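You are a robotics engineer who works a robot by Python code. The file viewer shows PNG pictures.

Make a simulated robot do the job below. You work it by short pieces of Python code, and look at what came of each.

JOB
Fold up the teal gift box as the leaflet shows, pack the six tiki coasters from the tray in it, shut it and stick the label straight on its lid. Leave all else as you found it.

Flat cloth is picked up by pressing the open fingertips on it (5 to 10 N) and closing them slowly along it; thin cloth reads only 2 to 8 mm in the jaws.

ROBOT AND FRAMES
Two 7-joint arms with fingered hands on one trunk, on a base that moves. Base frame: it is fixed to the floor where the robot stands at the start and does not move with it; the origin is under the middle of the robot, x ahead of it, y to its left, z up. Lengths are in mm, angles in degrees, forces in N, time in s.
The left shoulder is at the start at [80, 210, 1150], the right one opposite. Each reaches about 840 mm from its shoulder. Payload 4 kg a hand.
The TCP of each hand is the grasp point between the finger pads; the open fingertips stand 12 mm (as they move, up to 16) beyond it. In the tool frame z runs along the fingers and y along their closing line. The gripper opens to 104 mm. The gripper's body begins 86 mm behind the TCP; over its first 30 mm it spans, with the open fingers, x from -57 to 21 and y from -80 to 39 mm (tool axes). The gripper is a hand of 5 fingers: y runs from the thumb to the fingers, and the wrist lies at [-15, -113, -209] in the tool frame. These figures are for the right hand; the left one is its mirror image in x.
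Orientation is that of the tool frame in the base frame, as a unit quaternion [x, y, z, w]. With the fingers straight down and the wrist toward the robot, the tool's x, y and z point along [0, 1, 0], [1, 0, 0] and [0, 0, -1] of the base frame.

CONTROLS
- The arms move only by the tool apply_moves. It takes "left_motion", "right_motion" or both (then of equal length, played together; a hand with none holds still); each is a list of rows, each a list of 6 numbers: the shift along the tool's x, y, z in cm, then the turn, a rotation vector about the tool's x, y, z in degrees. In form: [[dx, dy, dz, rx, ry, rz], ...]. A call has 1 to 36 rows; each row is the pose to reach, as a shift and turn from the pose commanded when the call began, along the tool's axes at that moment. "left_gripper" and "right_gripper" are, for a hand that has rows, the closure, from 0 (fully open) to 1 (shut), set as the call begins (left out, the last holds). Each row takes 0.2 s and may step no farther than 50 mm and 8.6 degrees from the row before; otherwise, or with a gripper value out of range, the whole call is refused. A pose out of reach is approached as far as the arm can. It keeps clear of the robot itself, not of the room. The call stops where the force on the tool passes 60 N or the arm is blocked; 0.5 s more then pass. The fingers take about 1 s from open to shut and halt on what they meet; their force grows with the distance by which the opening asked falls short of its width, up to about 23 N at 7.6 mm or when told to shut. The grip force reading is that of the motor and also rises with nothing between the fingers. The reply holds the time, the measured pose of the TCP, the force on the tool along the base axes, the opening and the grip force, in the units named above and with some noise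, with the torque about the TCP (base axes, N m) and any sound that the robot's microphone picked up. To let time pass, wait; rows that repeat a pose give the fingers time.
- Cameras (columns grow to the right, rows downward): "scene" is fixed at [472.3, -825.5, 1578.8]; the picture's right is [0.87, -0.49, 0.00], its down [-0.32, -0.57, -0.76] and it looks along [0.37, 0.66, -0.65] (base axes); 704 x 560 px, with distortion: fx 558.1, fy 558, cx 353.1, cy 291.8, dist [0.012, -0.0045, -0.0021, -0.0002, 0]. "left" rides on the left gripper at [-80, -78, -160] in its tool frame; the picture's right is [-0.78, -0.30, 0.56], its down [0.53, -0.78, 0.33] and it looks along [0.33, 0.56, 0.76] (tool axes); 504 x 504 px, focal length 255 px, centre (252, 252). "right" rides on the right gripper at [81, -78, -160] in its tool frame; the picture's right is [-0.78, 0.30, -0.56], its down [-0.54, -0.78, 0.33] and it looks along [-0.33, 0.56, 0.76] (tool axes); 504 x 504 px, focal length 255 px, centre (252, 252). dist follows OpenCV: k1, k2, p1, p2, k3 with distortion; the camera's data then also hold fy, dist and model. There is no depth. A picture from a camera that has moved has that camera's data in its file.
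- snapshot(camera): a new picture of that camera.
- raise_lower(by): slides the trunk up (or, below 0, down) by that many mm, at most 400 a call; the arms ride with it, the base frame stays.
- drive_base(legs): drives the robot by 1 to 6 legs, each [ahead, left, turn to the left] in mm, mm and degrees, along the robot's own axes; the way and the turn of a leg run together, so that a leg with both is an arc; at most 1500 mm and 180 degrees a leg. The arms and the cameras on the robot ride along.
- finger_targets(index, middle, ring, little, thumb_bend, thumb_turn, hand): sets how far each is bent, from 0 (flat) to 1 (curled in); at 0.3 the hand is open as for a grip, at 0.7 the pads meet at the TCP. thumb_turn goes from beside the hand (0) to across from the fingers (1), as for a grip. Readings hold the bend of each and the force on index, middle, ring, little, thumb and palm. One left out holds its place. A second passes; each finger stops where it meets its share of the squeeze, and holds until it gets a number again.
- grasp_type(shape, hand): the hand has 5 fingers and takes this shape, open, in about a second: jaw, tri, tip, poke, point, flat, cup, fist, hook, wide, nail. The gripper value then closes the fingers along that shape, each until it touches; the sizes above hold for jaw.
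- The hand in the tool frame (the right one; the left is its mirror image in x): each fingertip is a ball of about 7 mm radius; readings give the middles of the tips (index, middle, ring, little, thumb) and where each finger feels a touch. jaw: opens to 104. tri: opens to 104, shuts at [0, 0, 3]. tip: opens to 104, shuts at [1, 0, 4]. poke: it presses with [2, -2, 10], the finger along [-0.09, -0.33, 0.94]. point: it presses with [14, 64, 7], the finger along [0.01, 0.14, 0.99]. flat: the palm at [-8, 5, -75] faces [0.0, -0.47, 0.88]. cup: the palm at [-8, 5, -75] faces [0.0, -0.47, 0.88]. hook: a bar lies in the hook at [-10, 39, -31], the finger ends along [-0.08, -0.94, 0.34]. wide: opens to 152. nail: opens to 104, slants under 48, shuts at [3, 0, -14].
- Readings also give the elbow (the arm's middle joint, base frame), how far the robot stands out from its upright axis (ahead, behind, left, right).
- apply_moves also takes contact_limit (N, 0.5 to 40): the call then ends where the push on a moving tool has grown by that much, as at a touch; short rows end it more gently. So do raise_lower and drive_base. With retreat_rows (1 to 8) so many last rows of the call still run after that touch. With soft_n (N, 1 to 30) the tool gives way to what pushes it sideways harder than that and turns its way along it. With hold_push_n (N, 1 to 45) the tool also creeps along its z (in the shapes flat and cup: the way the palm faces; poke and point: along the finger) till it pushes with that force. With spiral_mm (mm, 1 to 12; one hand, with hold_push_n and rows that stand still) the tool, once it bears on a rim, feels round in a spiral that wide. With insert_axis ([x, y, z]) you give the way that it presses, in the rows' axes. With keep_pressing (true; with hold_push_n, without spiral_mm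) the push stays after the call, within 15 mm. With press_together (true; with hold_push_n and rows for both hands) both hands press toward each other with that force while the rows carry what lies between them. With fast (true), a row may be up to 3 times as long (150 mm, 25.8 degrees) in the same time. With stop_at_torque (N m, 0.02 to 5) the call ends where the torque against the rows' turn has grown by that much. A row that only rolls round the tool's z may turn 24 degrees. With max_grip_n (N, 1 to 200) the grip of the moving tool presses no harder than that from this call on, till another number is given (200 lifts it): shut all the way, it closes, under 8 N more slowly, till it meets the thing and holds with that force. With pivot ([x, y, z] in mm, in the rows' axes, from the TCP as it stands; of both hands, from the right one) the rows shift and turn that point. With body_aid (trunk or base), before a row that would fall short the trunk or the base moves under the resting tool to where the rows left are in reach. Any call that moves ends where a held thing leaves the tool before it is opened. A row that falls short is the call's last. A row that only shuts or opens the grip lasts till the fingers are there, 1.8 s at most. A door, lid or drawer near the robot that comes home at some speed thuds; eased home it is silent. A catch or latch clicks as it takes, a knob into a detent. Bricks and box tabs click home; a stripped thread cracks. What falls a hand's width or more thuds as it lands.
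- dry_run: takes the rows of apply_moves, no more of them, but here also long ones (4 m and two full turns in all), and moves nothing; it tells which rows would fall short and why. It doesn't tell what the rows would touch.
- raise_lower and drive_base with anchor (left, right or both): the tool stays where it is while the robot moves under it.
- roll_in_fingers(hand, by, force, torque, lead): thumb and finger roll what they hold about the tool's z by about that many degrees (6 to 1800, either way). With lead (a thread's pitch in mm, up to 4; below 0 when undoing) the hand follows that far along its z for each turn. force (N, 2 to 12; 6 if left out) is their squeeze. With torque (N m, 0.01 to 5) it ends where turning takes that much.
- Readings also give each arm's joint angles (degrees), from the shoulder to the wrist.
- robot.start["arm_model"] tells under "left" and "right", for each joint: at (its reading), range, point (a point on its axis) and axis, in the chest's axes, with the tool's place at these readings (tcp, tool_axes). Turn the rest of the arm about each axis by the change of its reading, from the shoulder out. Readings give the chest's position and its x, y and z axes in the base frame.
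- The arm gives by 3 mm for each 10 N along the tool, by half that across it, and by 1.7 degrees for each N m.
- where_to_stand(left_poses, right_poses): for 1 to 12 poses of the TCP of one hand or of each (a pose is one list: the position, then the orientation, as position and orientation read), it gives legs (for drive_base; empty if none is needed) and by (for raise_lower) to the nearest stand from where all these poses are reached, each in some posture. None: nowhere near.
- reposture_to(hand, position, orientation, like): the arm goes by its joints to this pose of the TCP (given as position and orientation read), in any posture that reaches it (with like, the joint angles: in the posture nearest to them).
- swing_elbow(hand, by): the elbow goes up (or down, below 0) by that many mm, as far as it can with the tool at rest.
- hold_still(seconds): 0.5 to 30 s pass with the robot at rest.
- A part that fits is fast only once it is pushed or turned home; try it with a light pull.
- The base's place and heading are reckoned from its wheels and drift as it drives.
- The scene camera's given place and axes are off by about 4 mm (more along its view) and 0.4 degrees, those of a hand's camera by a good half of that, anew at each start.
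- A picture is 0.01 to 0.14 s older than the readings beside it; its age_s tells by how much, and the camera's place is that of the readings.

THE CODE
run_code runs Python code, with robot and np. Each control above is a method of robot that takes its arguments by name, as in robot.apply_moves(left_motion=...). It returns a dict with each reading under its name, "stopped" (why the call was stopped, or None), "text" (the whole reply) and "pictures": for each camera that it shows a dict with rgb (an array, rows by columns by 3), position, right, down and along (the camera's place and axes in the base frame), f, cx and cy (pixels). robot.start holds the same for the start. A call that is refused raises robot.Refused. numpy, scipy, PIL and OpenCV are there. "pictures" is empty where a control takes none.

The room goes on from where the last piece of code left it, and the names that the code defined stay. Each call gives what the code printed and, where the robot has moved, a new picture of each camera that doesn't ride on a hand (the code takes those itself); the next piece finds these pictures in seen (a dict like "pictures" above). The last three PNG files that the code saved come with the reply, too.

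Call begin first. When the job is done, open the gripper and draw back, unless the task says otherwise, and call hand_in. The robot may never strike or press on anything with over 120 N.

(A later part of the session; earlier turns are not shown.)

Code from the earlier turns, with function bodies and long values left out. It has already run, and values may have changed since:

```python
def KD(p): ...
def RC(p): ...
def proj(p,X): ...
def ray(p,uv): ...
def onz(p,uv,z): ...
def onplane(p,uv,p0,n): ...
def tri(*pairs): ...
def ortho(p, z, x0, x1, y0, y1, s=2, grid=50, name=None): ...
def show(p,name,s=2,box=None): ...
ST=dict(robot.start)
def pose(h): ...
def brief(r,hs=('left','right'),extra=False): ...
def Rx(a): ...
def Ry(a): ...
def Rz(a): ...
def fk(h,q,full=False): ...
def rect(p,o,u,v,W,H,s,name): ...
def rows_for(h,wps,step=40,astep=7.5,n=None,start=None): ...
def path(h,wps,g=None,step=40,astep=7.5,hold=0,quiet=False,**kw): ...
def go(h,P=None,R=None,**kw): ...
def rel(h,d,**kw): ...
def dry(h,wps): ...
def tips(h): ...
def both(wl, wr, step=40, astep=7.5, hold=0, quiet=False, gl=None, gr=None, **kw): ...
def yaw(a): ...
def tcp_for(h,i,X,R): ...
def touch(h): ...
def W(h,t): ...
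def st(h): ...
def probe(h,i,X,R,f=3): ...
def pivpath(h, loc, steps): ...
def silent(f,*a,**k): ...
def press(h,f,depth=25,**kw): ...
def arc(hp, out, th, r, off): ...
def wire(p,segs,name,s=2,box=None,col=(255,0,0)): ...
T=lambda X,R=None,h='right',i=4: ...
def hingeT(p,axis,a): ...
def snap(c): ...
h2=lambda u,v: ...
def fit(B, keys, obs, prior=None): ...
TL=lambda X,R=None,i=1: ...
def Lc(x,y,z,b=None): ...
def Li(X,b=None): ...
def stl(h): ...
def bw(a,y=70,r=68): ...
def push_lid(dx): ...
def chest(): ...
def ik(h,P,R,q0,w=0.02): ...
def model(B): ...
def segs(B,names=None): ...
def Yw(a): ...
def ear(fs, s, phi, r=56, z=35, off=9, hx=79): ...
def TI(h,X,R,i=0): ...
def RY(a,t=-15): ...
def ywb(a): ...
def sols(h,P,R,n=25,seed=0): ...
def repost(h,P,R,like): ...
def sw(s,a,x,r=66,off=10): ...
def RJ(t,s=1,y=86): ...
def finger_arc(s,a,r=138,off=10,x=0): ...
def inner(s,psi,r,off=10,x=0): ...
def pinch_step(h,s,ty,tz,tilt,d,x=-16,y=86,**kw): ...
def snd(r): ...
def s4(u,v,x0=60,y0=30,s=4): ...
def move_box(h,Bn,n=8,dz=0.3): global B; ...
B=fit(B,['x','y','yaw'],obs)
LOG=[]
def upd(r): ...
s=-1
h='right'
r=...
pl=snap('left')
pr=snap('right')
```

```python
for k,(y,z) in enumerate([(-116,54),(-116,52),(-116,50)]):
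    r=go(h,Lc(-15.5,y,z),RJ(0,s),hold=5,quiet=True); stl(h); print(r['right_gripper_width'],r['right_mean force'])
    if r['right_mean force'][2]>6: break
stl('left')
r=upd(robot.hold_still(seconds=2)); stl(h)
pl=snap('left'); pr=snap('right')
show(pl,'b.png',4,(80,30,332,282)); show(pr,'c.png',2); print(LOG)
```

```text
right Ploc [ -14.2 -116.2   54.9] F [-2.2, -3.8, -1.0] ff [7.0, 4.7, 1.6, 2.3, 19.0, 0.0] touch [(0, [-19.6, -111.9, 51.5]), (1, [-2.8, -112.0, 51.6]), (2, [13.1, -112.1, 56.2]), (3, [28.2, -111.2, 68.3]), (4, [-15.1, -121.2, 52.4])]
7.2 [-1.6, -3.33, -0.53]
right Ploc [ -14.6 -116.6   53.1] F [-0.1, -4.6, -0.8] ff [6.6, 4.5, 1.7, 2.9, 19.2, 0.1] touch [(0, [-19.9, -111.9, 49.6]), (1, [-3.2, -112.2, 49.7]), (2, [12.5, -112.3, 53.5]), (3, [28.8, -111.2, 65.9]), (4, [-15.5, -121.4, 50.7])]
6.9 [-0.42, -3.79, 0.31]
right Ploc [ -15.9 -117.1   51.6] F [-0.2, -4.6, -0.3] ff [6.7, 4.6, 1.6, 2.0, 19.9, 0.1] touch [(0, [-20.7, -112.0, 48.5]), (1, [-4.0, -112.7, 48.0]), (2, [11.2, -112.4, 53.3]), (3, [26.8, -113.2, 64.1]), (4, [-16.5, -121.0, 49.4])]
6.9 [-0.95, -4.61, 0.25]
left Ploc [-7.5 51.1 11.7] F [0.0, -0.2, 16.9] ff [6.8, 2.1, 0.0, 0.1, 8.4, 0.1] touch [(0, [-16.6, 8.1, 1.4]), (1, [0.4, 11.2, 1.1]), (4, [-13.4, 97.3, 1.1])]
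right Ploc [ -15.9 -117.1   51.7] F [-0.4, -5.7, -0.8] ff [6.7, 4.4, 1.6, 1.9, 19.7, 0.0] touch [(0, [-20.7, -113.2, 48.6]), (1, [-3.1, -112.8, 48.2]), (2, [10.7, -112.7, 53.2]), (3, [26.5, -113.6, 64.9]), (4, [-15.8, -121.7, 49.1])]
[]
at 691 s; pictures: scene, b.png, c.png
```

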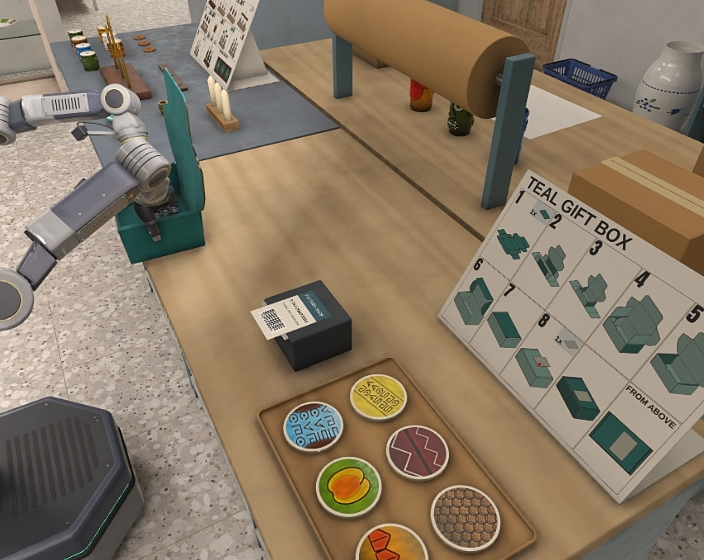

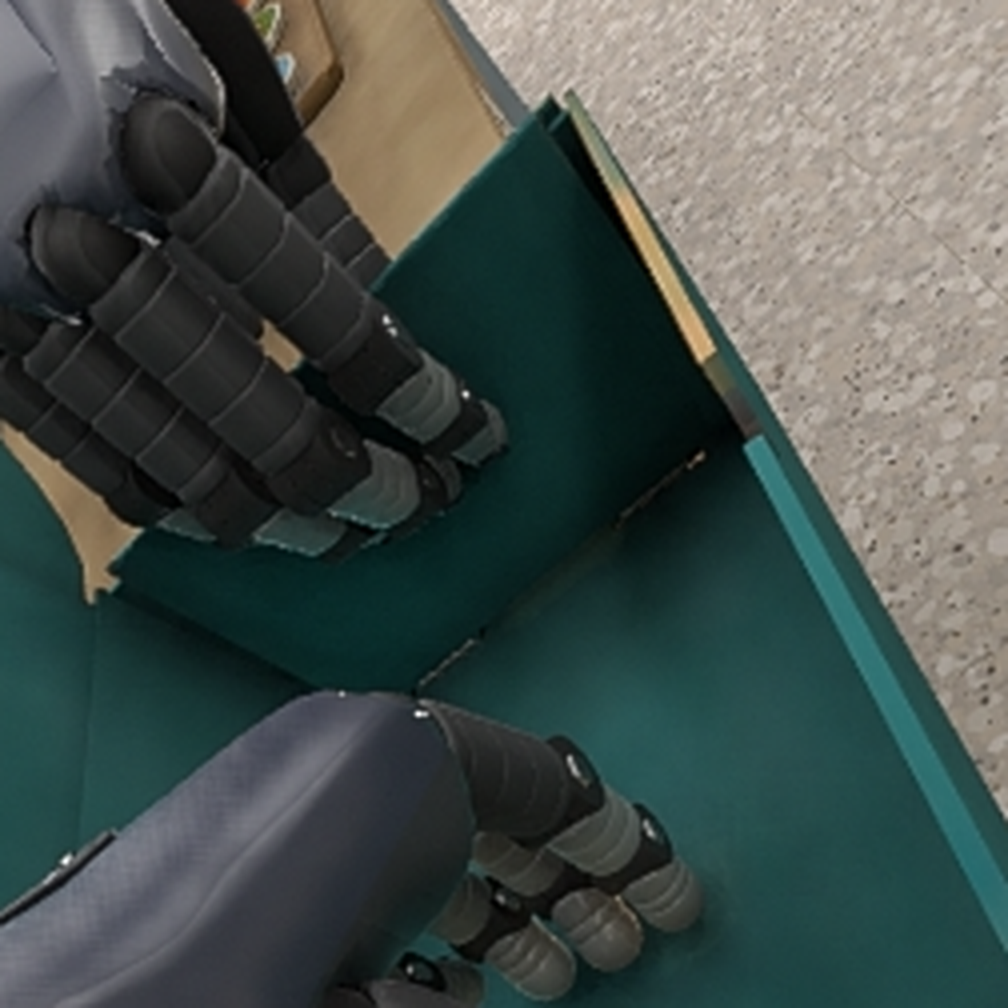

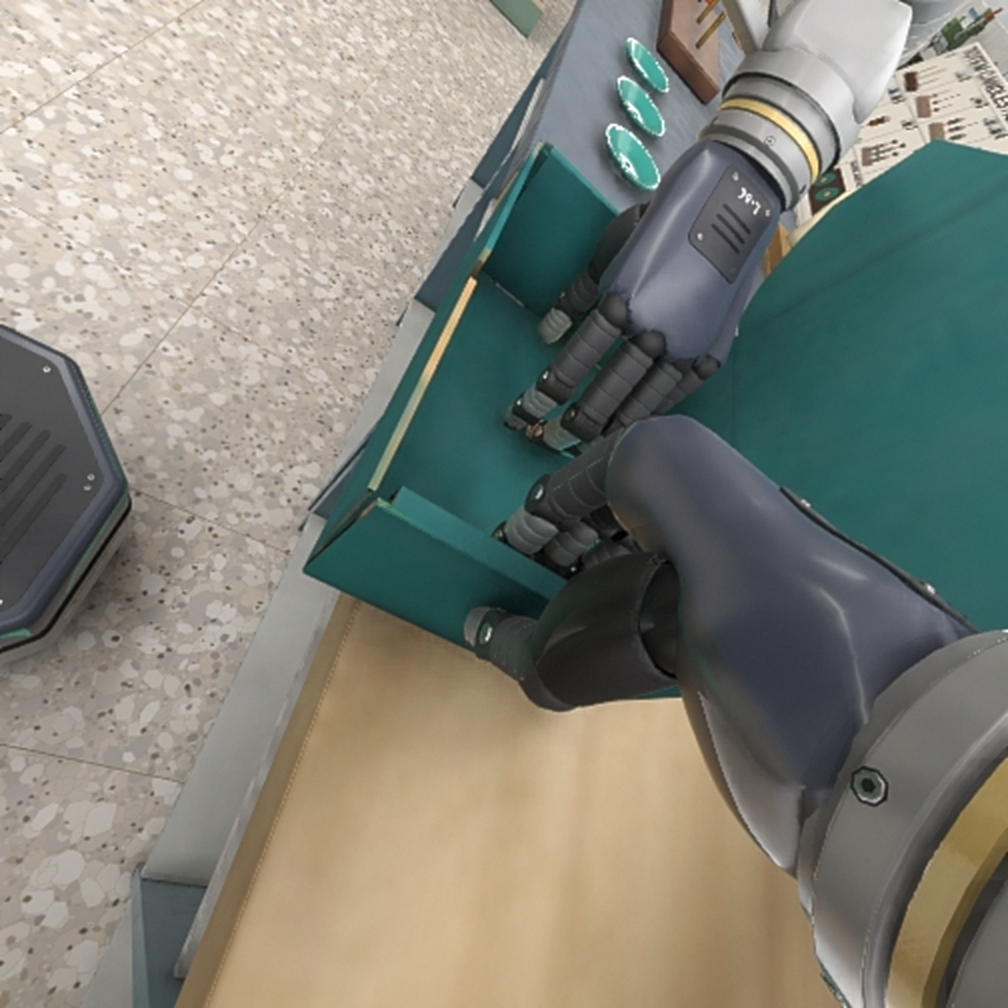

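```python
for k,(y,z) in enumerate([(-117.5,48),(-117.5,46),(-117.5,44)]):
    r=go(h,Lc(-15.5,y,z),RJ(0,s),hold=5,quiet=True); stl(h); print(r['right_gripper_width'],r['right_mean force'])
    if r['right_mean force'][2]>6: break
stl('left')
r=upd(robot.hold_still(seconds=2)); stl(h)
pl=snap('left'); pr=snap('right')
show(pl,'b.png',4,(80,30,332,282)); print(LOG)
```

```text
right Ploc [ -16.2 -118.3   50.5] F [-0.3, -6.1, 4.0] ff [6.9, 4.7, 1.7, 2.2, 21.3, 0.0] touch [(0, [-21.1, -114.2, 47.7]), (1, [-3.5, -113.9, 46.6]), (2, [11.4, -114.0, 52.0]), (3, [25.9, -113.9, 63.4]), (4, [-16.6, -123.3, 48.2])]
5.8 [-0.24, -5.8, 4.24]
right Ploc [ -15.2 -116.2   50. ] F [-3.8, -8.7, 13.7] ff [6.6, 4.9, 1.8, 2.1, 24.4, 0.1] touch [(0, [-21.0, -112.1, 46.8]), (1, [-2.5, -112.5, 47.0]), (2, [12.9, -112.0, 51.0]), (3, [27.4, -111.9, 63.7]), (4, [-15.9, -121.2, 48.2])]
5.9 [-2.64, -8.04, 12.9]
left Ploc [-7.7 51.  11.7] F [-0.1, -0.1, 18.1] ff [7.4, 2.0, 0.0, 0.0, 9.3, 0.1] touch [(0, [-16.8, 7.8, 1.0]), (1, [0.9, 10.8, 0.7]), (4, [-12.0, 97.6, 0.2])]
right Ploc [ -15.2 -116.2   50. ] F [-3.2, -8.6, 12.6] ff [6.8, 5.0, 1.8, 2.0, 24.2, 0.0] touch [(0, [-21.1, -111.9, 46.7]), (1, [-3.2, -112.0, 47.1]), (2, [12.0, -111.7, 52.1]), (3, [27.7, -112.3, 62.3]), (4, [-15.7, -120.9, 48.1])]
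[]
at 696 s; pictures: scene, b.png
```

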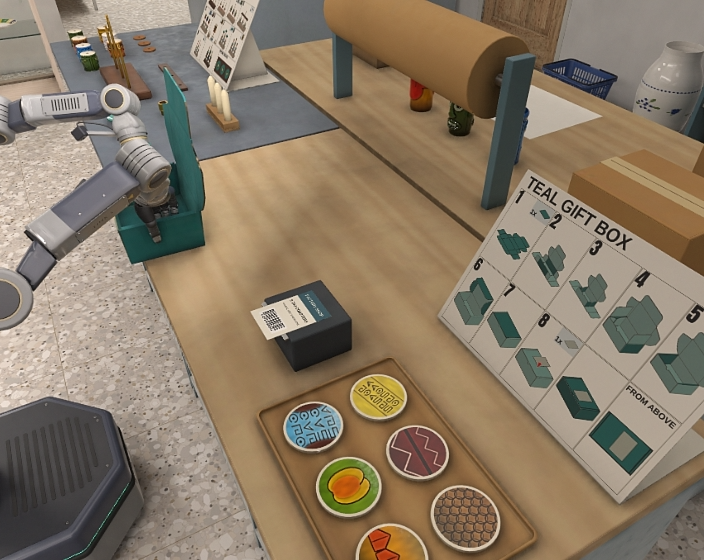

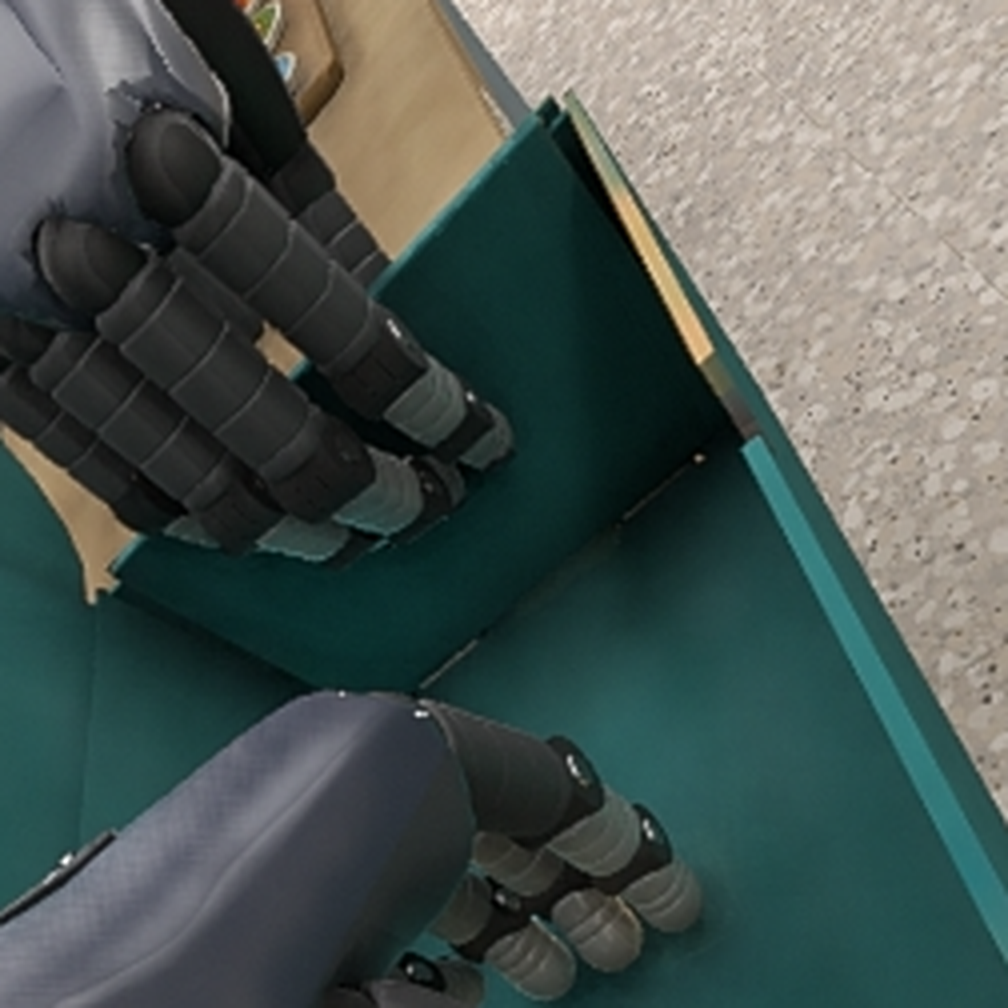

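```python
r=go(h,Lc(-15.5,-118.5,50),RJ(0,s),hold=3,quiet=True); stl(h)
r=rel(h,[0,0,0.01],g=0.85,hold=5,quiet=True); stl(h); print(r['right_gripper_width'])
r=rel(h,[0,0,0.01],g=0.6,hold=5,quiet=True); stl(h); print(r['right_gripper_width'])
r=upd(robot.hold_still(seconds=3)); stl(h); stl('left')
pl=snap('left'); pr=snap('right')
show(pl,'b.png',4,(80,30,332,282)); show(pr,'c.png',2); print(LOG)
```

```text
!! 697.0 heard: click, click
right Ploc [ -15.2 -116.6   50. ] F [-2.3, -4.4, 12.7] ff [8.1, 5.8, 2.2, 2.3, 23.2, 0.0] touch [(0, [-21.3, -111.6, 47.1]), (1, [-3.2, -113.2, 47.2]), (2, [11.9, -111.4, 51.3]), (3, [27.8, -112.5, 62.6]), (4, [-16.2, -121.4, 48.6])]
right Ploc [ -15.3 -117.3   51.2] F [0.0, 0.2, -0.5] ff [0.0, 0.1, 0.0, 0.1, 0.1, 0.0] touch []
15.2
right Ploc [ -15.3 -117.3   51.2] F [0.2, 0.0, 0.2] ff [0.0, 0.0, 0.0, 0.0, 0.1, 0.1] touch []
40.7
right Ploc [ -15.3 -117.3   51.1] F [0.4, 0.0, -0.1] ff [0.1, 0.1, 0.0, 0.1, 0.0, 0.0] touch []
left Ploc [-7.4 51.2 11.7] F [-0.4, -1.2, 18.3] ff [6.9, 2.4, 0.0, 0.1, 10.8, 0.1] touch [(0, [-15.4, 6.2, 0.7]), (1, [2.2, 11.5, 0.4]), (4, [-12.9, 97.8, 0.4])]
[(697.0, 'heard: click, click')]
at 705 s; pictures: scene, b.png, c.png
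```

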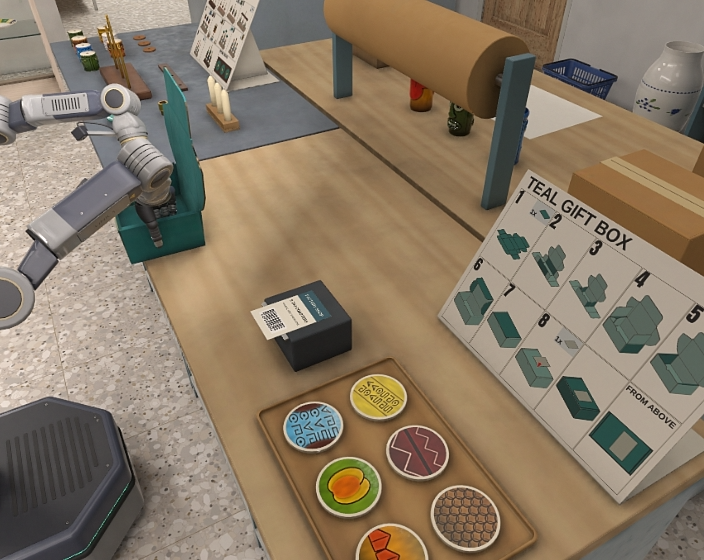

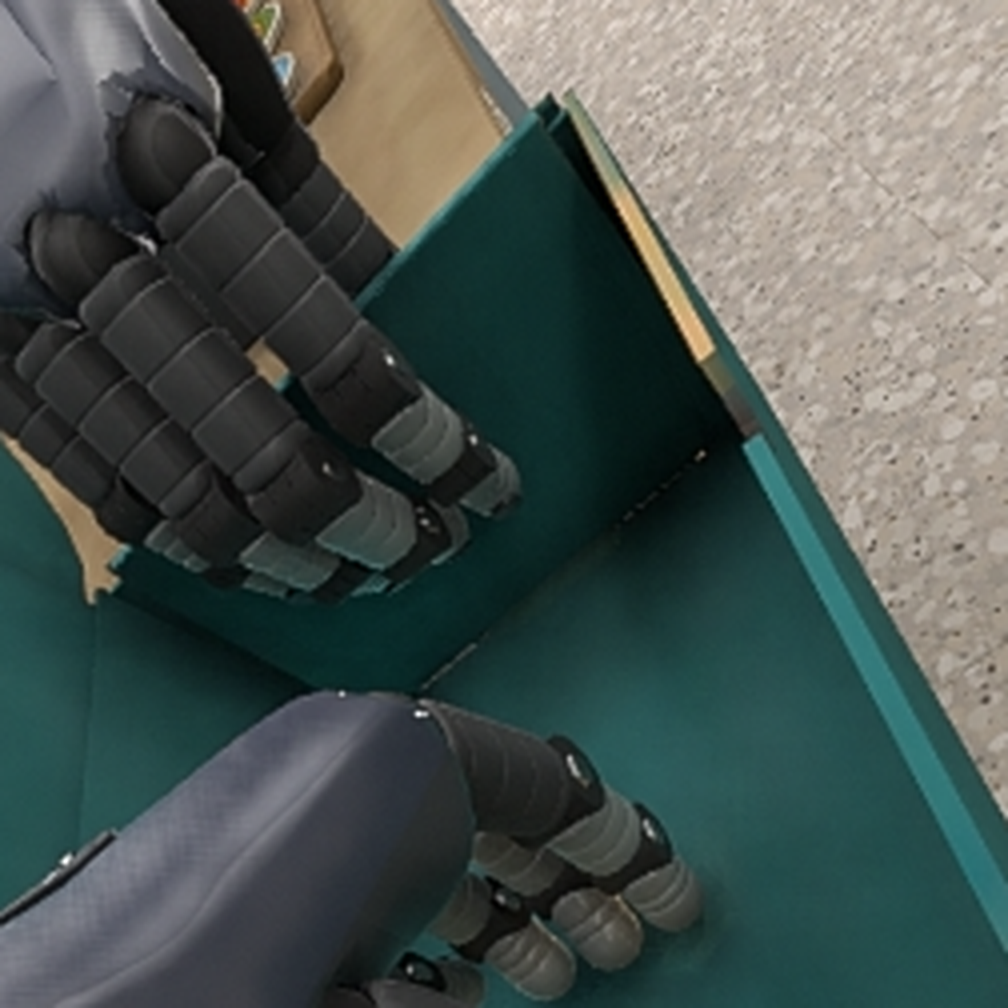

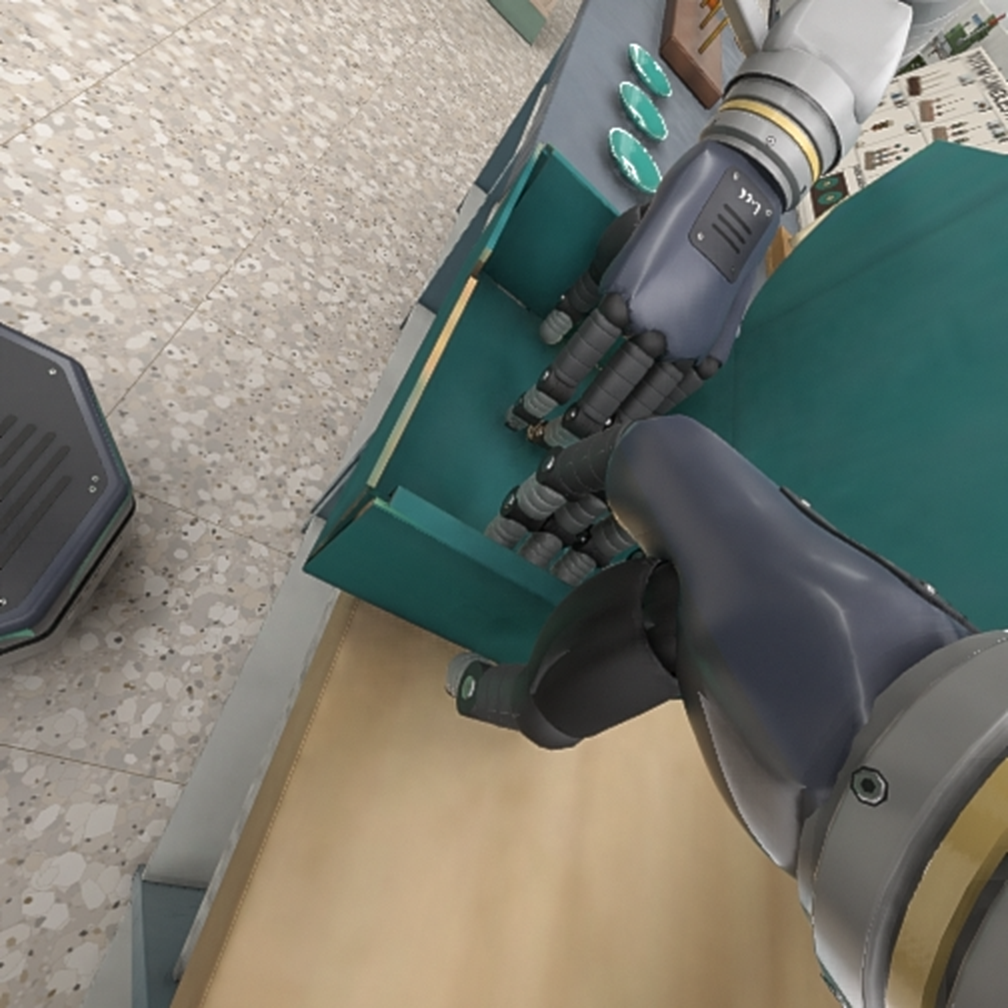

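```python
B.update(sideR=90,ridgeR=90,inR=90)
r=rel('left',[0,0,8],step=4,quiet=True)
r=path('left',[(Lc(-10,50,120),None),(Lc(-15,115.5,120),RJ(0,1,90))],quiet=True,g=0.6); stl('left')
r=go('left',Lc(-15,115.5,55),RJ(0,1,90),step=15,quiet=True,contact_limit=4); stl('left')
r=both([(None,None)],[(Lc(-15,-117,55),RJ(0,-1,90))],quiet=True)
r=both([(None,None)],[(None,None)],gl=1.0,gr=1.0,hold=7,max_grip_n=8,quiet=True); stl('left'); stl('right')
def move_box2(Bn,n=12,dz=1.0):
    global B
    W_={}
    for h in('left','right'):
        P0,R0=pose(h); L=Rz(-B['yaw'])@(P0-np.array([B['x'],B['y'],B['z']])); W_[h]=[]
        for t in np.linspace(0,1,n+1)[1:]:
            t=t*t*(3-2*t)
            b=dict(B,**{k:B[k]+(Bn[k]-B[k])*t for k in('x','y','yaw')})
            W_[h].append((Lc(*L,b)+[0,0,dz],Rz(b['yaw']-B['yaw'])@R0))
    r=both(W_['left'],W_['right'],hold=2,quiet=True); B=dict(B,**Bn); stl('left'); stl('right'); return r
r=move_box2(dict(x=640,y=150,yaw=0),n=18)
brief(r,extra=True)
ps=snap('scene'); pl=snap('left'); pr=snap('right')
wire(ps,segs(B),'a.png',4,(100,60,360,390)); wire(pl,segs(B),'b.png',2); wire(pr,segs(B),'c.png',2)
```

```text
t=706.4 stop=stopped in row 3 (left hand): the held thing left the tool; the commanded pose is now the measured one
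 left p=[594.9, 369.2, 912.1] F=[-0.6, 0.5, 0.0] w=33.1 ff=[0.0, 0.1, 0.0, 0.0, 0.0, 0.0]
  # left joints allow a turn about the tool's z of: [120.0, -150.0]
  # stopped in row 3 (left hand): the held thing left the tool; the commanded pose is now the measured one
left Ploc [-8.7 54.4 49.1] F [-0.6, 0.5, 0.0] ff [0.0, 0.1, 0.0, 0.0, 0.0, 0.0] touch []
!! 708.6 heard: click, click
t=708.6 stop=stopped in row 4 (left hand): the force on the tool changed by as much as was asked; the commanded pose now lies on the row's line, as far along as the tool got
 left p=[591.1, 396.8, 915.7] F=[-0.2, -2.6, -1.4] w=39.9 ff=[0.0, 0.1, 0.1, 0.0, 3.1, 0.0]
  # left_touch: [-, -, -, -, [-0.2, -47.8, -29.7]]
  # right_touch: [[4.7, 21.6, 3.8], [-10.3, 22.9, 3.3], [-28.0, 22.9, -0.4], -, -]
  # left joints allow a turn about the tool's z of: [120.0, -150.0]
  # heard: click, click
  # stopped in row 4 (left hand): the force on the tool changed by as much as was asked; the commanded pose now lies on the row's line, as far along as the tool got
left Ploc [-14.1  81.7  52.7] F [-0.2, -2.6, -1.4] ff [0.0, 0.1, 0.1, 0.0, 3.1, 0.0] touch [(4, [-15.1, 129.3, 82.7])]
left Ploc [-12.9  82.7  51.2] F [0.5, -0.4, -0.1] ff [0.0, 0.1, 0.0, 0.0, 0.1, 0.0] touch []
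right Ploc [ -16.2 -117.3   54.9] F [0.5, 0.1, -0.2] ff [3.5, 0.8, 2.0, 0.2, 6.2, 0.1] touch [(0, [-23.3, -106.8, 50.2]), (1, [-5.3, -107.1, 52.0]), (2, [11.2, -108.6, 53.5]), (4, [-16.3, -116.3, 52.5])]
left Ploc [-12.8  80.9  51.8] F [0.4, 0.8, 0.3] ff [0.0, 0.0, 0.1, 0.1, 0.0, 0.0] touch []
right Ploc [ -16.8 -120.1   54.5] F [-0.3, -0.3, -0.3] ff [3.8, 0.6, 1.4, 0.1, 6.0, 0.1] touch [(0, [-23.5, -109.3, 50.3]), (1, [-5.8, -110.2, 52.2]), (2, [11.0, -111.0, 54.4]), (4, [-15.6, -118.9, 52.6])]
t=719.5 stop=None
 left p=[627.2, 230.9, 914.8] F=[0.4, 0.8, 0.3] w=0.0 ff=[0.0, 0.0, 0.1, 0.1, 0.0, 0.0]
    j=[2.1, 55.9, -53.2, 56.0, 70.3, -71.7, -52.8] el=[417.3, 546.9, 1083.4] tips=[[-6.1, 4.1, 3.4], [10.9, 1.3, 3.6], [27.7, 4.0, 0.1], [43.5, 4.8, -11.6], [1.4, -5.5, 1.3]]
 right p=[623.2, 29.9, 917.5] F=[-0.3, -0.3, -0.3] w=8.7 ff=[3.8, 0.6, 1.4, 0.1, 6.0, 0.1]
    j=[42.4, 53.9, -46.4, 56.1, 73.7, -98.8, -89.5] el=[342.3, -69.2, 1074.0] tips=[[5.6, 15.9, 4.1], [-10.8, 16.3, 2.5], [-27.4, 14.5, 0.2], [-41.6, 14.0, -11.7], [0.5, -3.8, 2.5]]
  # left_mean force: [0.16, -0.08, -0.07]
  # right_mean force: [-0.14, -0.06, -0.29]
  # right_touch: [[6.7, 10.8, 4.2], [-11.0, 9.9, 2.4], [-27.8, 9.1, 0.2], -, [-1.2, 1.2, 1.9]]
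  # left joints allow a turn about the tool's z of: [40.0, -170.0]
  # right joints allow a turn about the tool's z of: [180.0, -90.0]
at 720 s; pictures: scene, a.png, b.png, c.png
```

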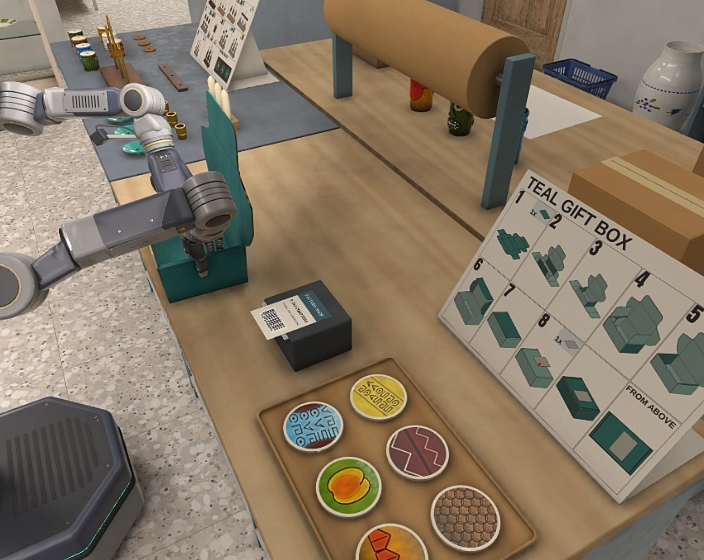

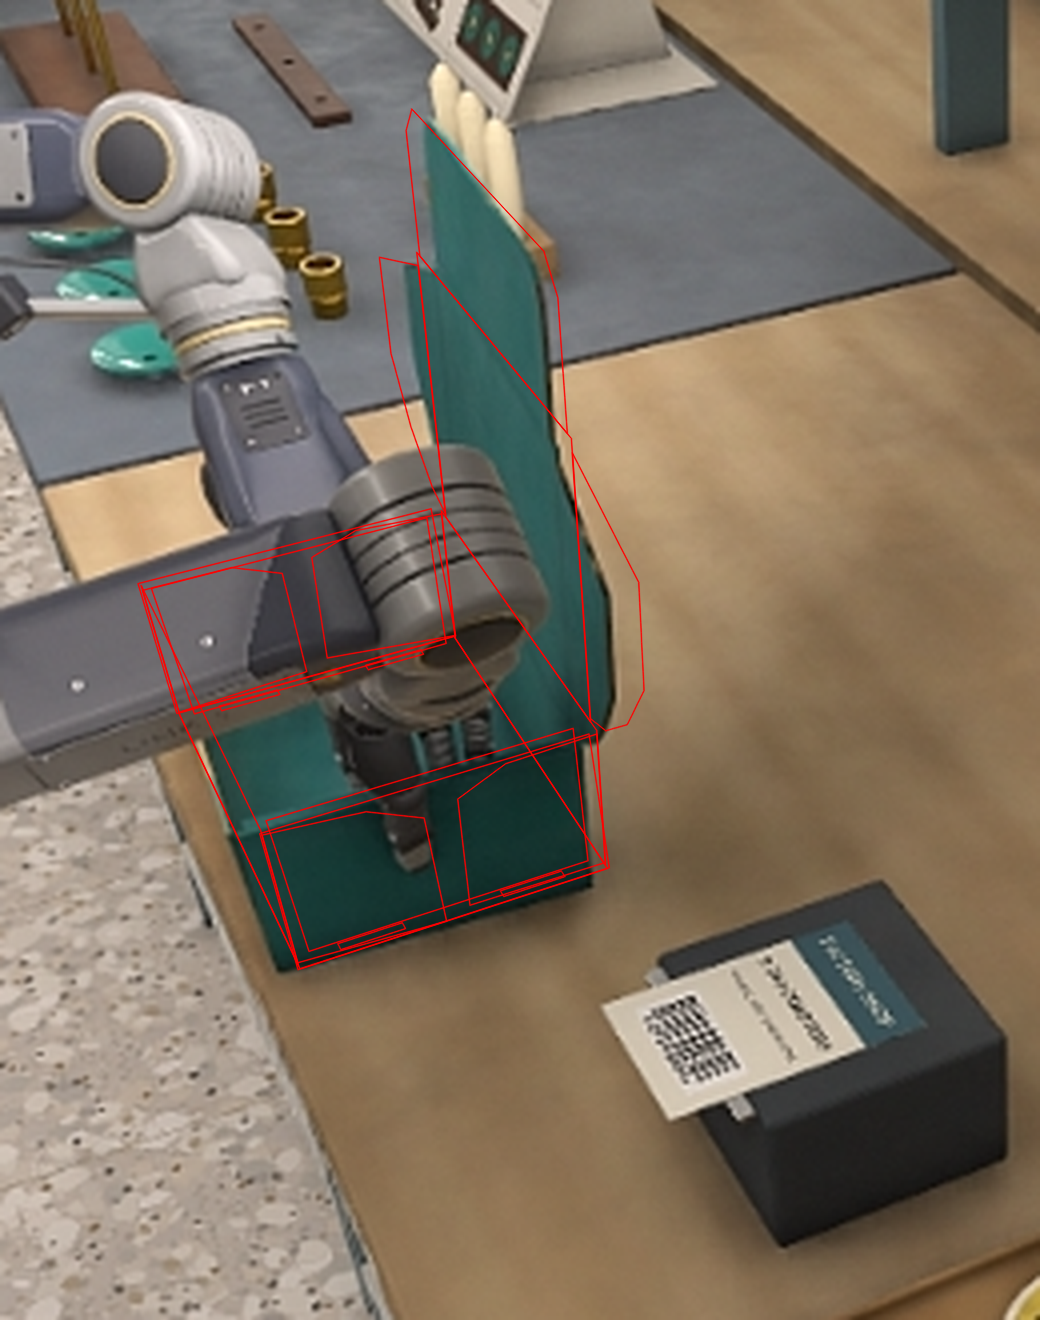

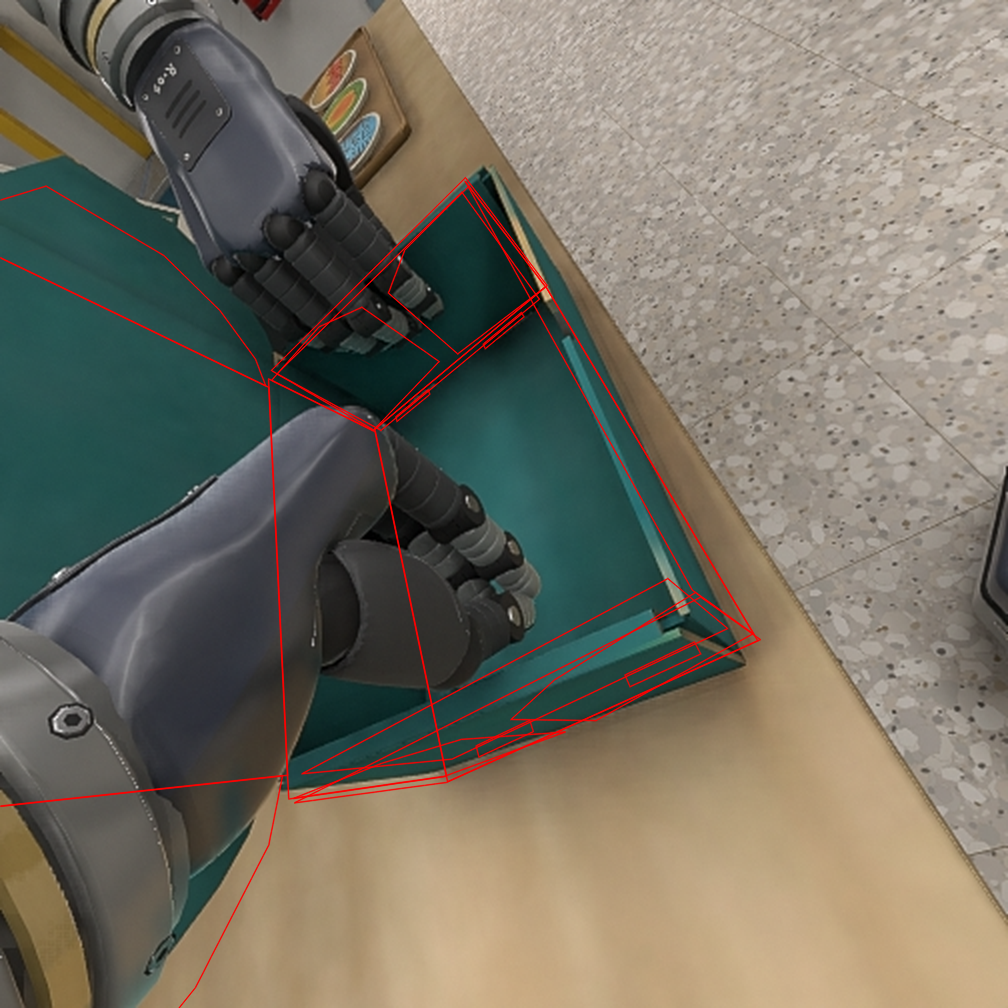

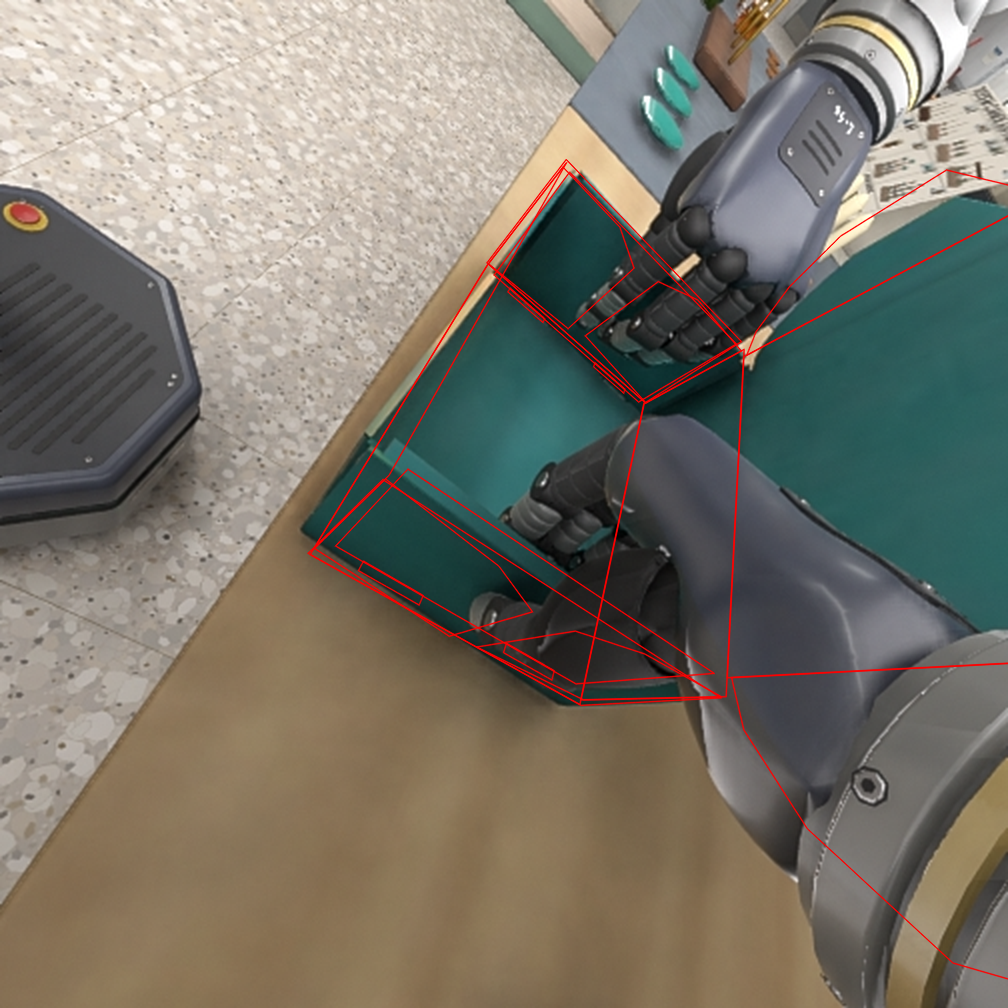

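```python
class Halt(Exception): pass
def ck(r):
    if r['stopped']: raise Halt(r['stopped'])
    return r
r=both([(None,None)],[(pose('right')[0]+[0,0,-1],None)],gl=0.9,gr=0.6,hold=5,max_grip_n=200,quiet=True); stl('left'); stl('right')
ck(both([(pose('left')[0]+[0,-12,0],None),(pose('left')[0]+[0,-12,100],None)],[(pose('right')[0]+[0,3,0],None),(pose('right')[0]+[0,3,100],None)],step=25,quiet=True)); stl('left'); stl('right')
ps=snap('scene'); pl=snap('left'); pr=snap('right')
show(ps,'a.png',6,(120,170,290,320)); show(pl,'b.png',4,(150,110,402,362)); show(pr,'c.png',4,(130,120,382,372))
```

```text
left Ploc [-12.9  80.9  51.9] F [-0.4, -0.5, 0.0] ff [0.0, 0.0, 0.0, 0.0, 0.2, 0.0] touch []
right Ploc [ -16.6 -117.7   53.3] F [0.8, 0.4, -0.4] ff [0.1, 0.1, 0.0, 0.0, 0.0, 0.1] touch []
left Ploc [-14.4  73.1 152.8] F [0.1, 0.4, -0.1] ff [0.0, 0.1, 0.1, 0.0, 0.0, 0.0] touch []
right Ploc [ -18.  -113.3  154.5] F [0.5, -0.2, -0.6] ff [0.0, 0.0, 0.0, 0.1, 0.0, 0.0] touch []
at 722 s; pictures: scene, a.png, b.png, c.png
```

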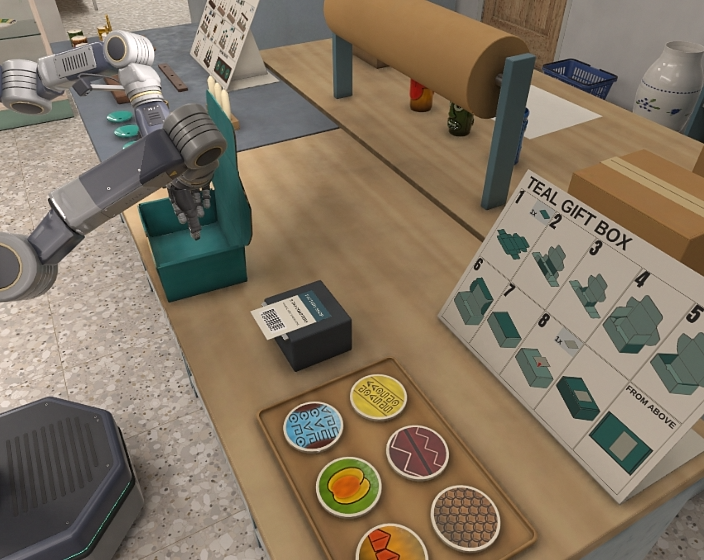

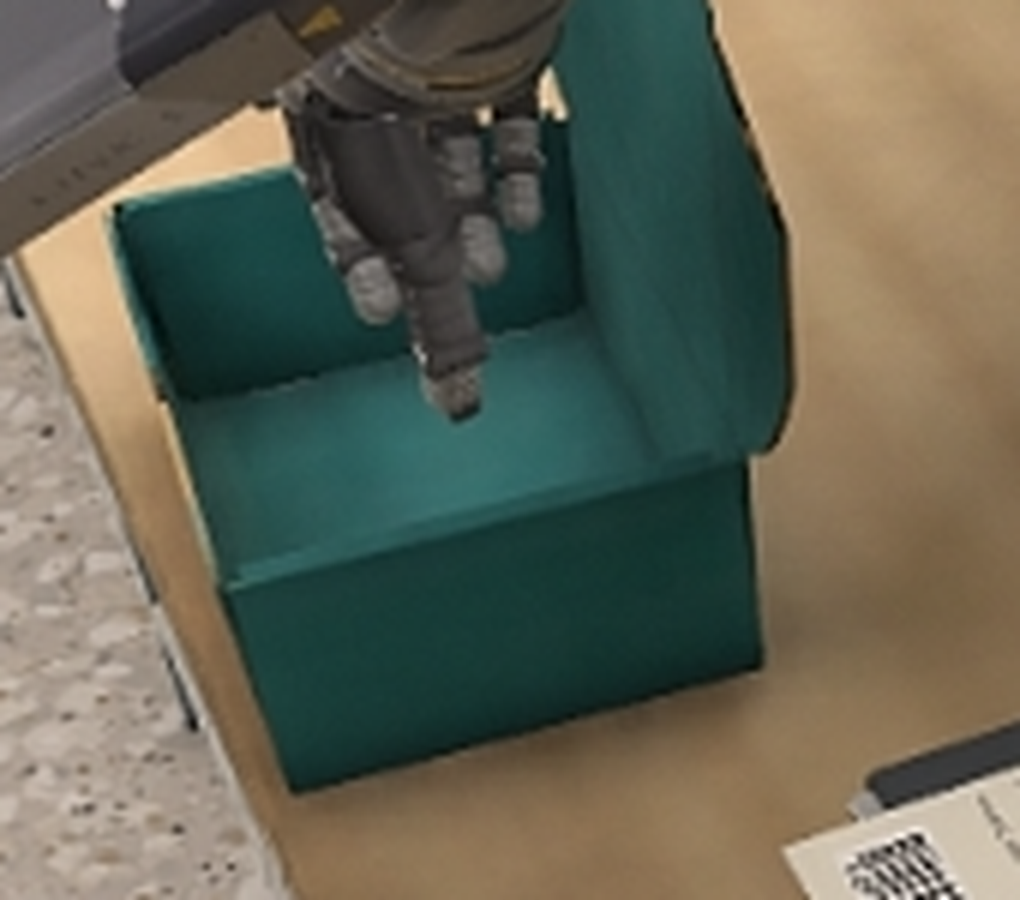

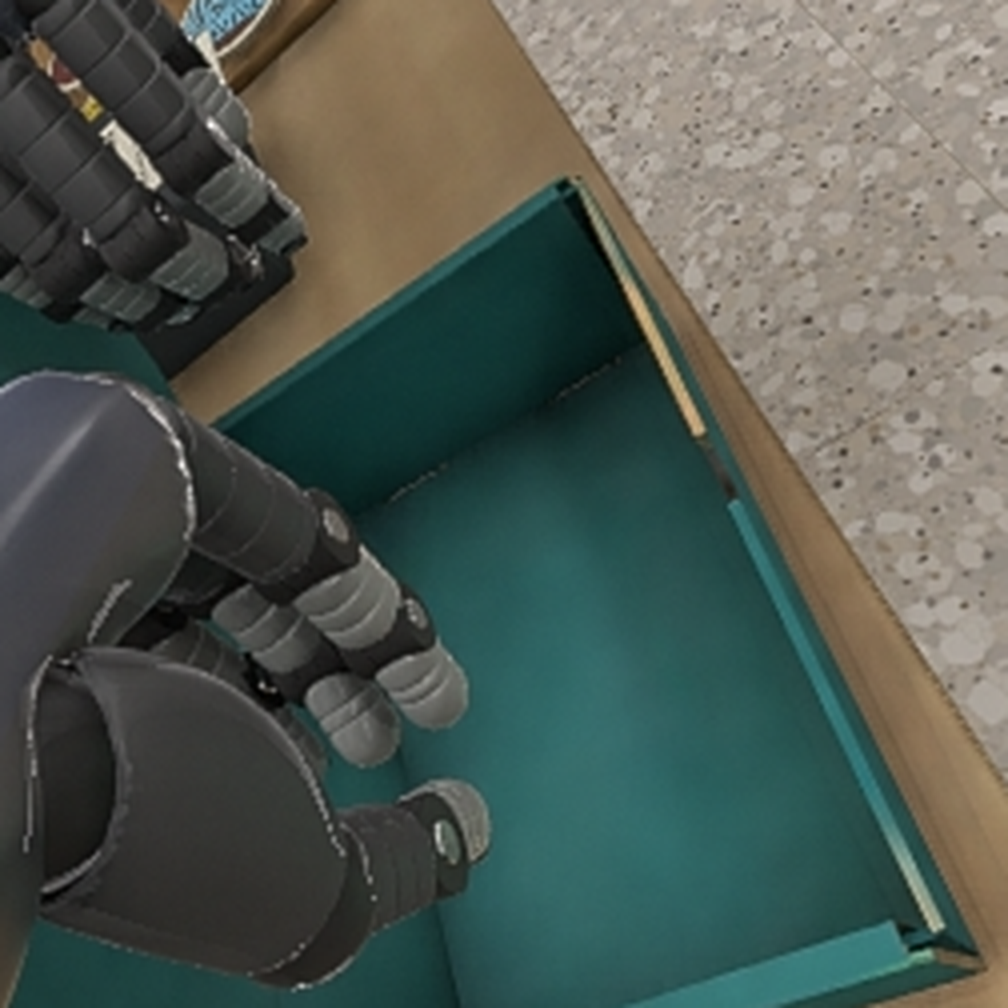

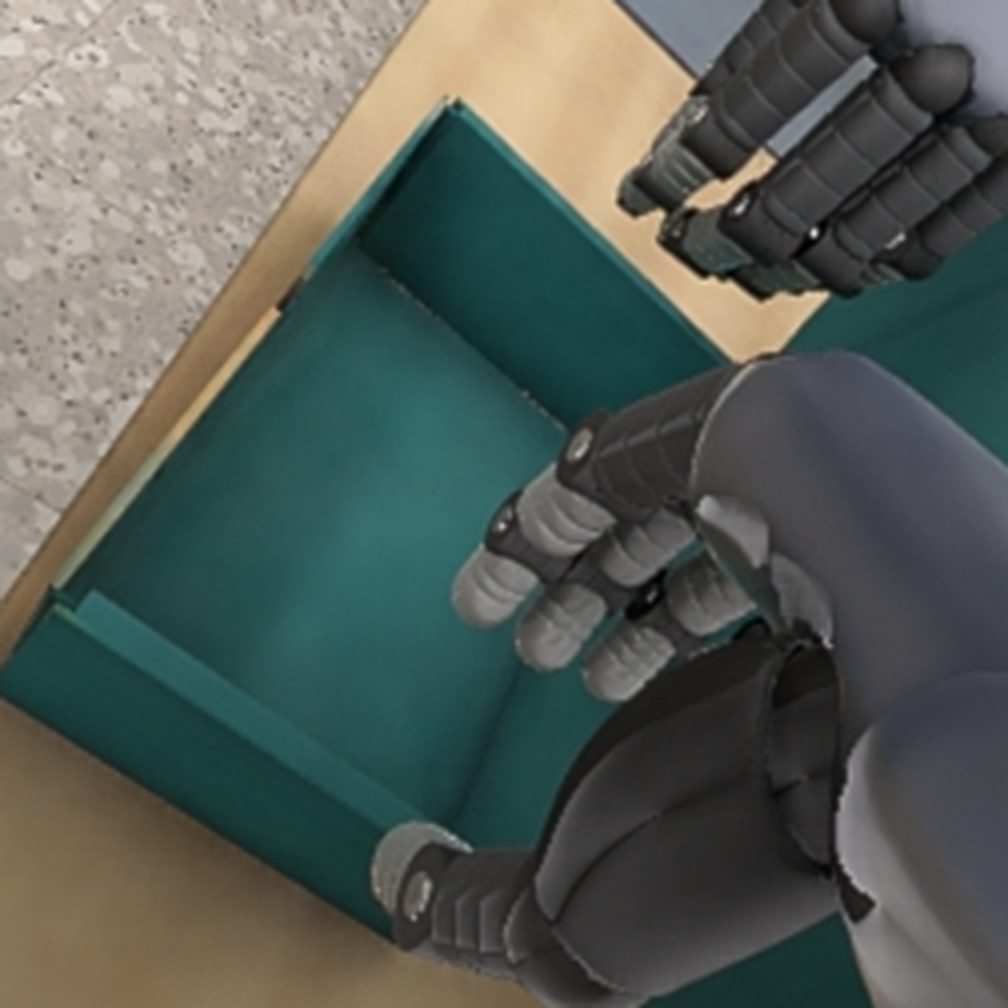

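```python
ck(both([([600,300,1060],None),([540,520,1070],yaw(-60)),([493,780,1070],yaw(-25))],[([600,20,1060],None),([560,20,1075],yaw(65)),([540,20,1080],yaw(45))],gl=0.5,gr=0.0,quiet=True))
brief(ST if 'text' in ST else upd(robot.hold_still(seconds=0.5)),extra=True)
r=upd(robot.drive_base(legs=[[0,-410,0],[80,0,0]])); brief(r,extra=True); print(ST['robot x, y, heading'],ST['chest position'])
ps=snap('scene'); pl=snap('left'); pr=snap('right')
show(ps,'a.png',2); show(pl,'b.png',2); show(pr,'c.png',2)
```

```text
t=726.8 stop=None
 left p=[493.8, 777.1, 1064.5] F=[-0.1, -0.4, 0.5] w=51.0 ff=[0.1, 0.0, 0.1, 0.0, 0.1, 0.0]
    j=[83.8, 54.4, -41.5, 92.2, 72.3, -101.8, -37.5] el=[188.7, 755.3, 1075.9] tips=[[-6.2, 33.3, 4.6], [11.4, 32.6, 3.5], [27.2, 32.4, 0.0], [42.9, 34.9, -13.2], [-0.3, -33.8, 2.7]]
 right p=[540.4, 19.9, 1080.4] F=[0.2, -0.6, 0.6] w=95.8 ff=[0.0, 0.0, 0.1, 0.0, 0.0, 0.0]
    j=[68.8, 59.0, -52.5, 102.6, 79.4, -95.7, -24.9] el=[248.5, -137.6, 1098.7] tips=[[6.3, 58.5, 2.9], [-10.6, 58.7, 4.3], [-27.8, 59.7, -0.7], [-42.8, 56.4, -19.3], [0.9, -58.7, 0.8]]
  # left joints allow a turn about the tool's z of: [110.0, -90.0]
  # right joints allow a turn about the tool's z of: [130.0, -120.0]
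t=730.7 stop=None
 left p=[572.4, 362.1, 1064.6] F=[0.0, -0.2, 0.3] w=51.0 ff=[0.0, 0.0, 0.0, 0.1, 0.0, 0.0]
    j=[83.8, 54.4, -41.4, 92.3, 72.3, -101.9, -37.5] el=[267.6, 339.5, 1074.0] tips=[[-6.2, 33.3, 4.6], [11.4, 32.6, 3.5], [27.2, 32.4, 0.0], [42.9, 34.9, -13.2], [-0.3, -33.8, 2.7]]
 right p=[622.5, -396.3, 1080.8] F=[-0.5, -0.1, -0.4] w=95.8 ff=[0.0, 0.0, 0.1, 0.0, 0.0, 0.0]
    j=[68.9, 59.1, -52.5, 102.7, 79.5, -95.8, -24.9] el=[331.6, -556.0, 1096.8] tips=[[6.3, 58.5, 2.9], [-10.6, 58.7, 4.3], [-27.8, 59.7, -0.7], [-42.8, 56.4, -19.3], [0.9, -58.7, 0.8]]
[176.7, -104.9, 0.2] [177.0, -106.8, 1260.7]
at 731 s; pictures: scene, a.png, b.png, c.png
```

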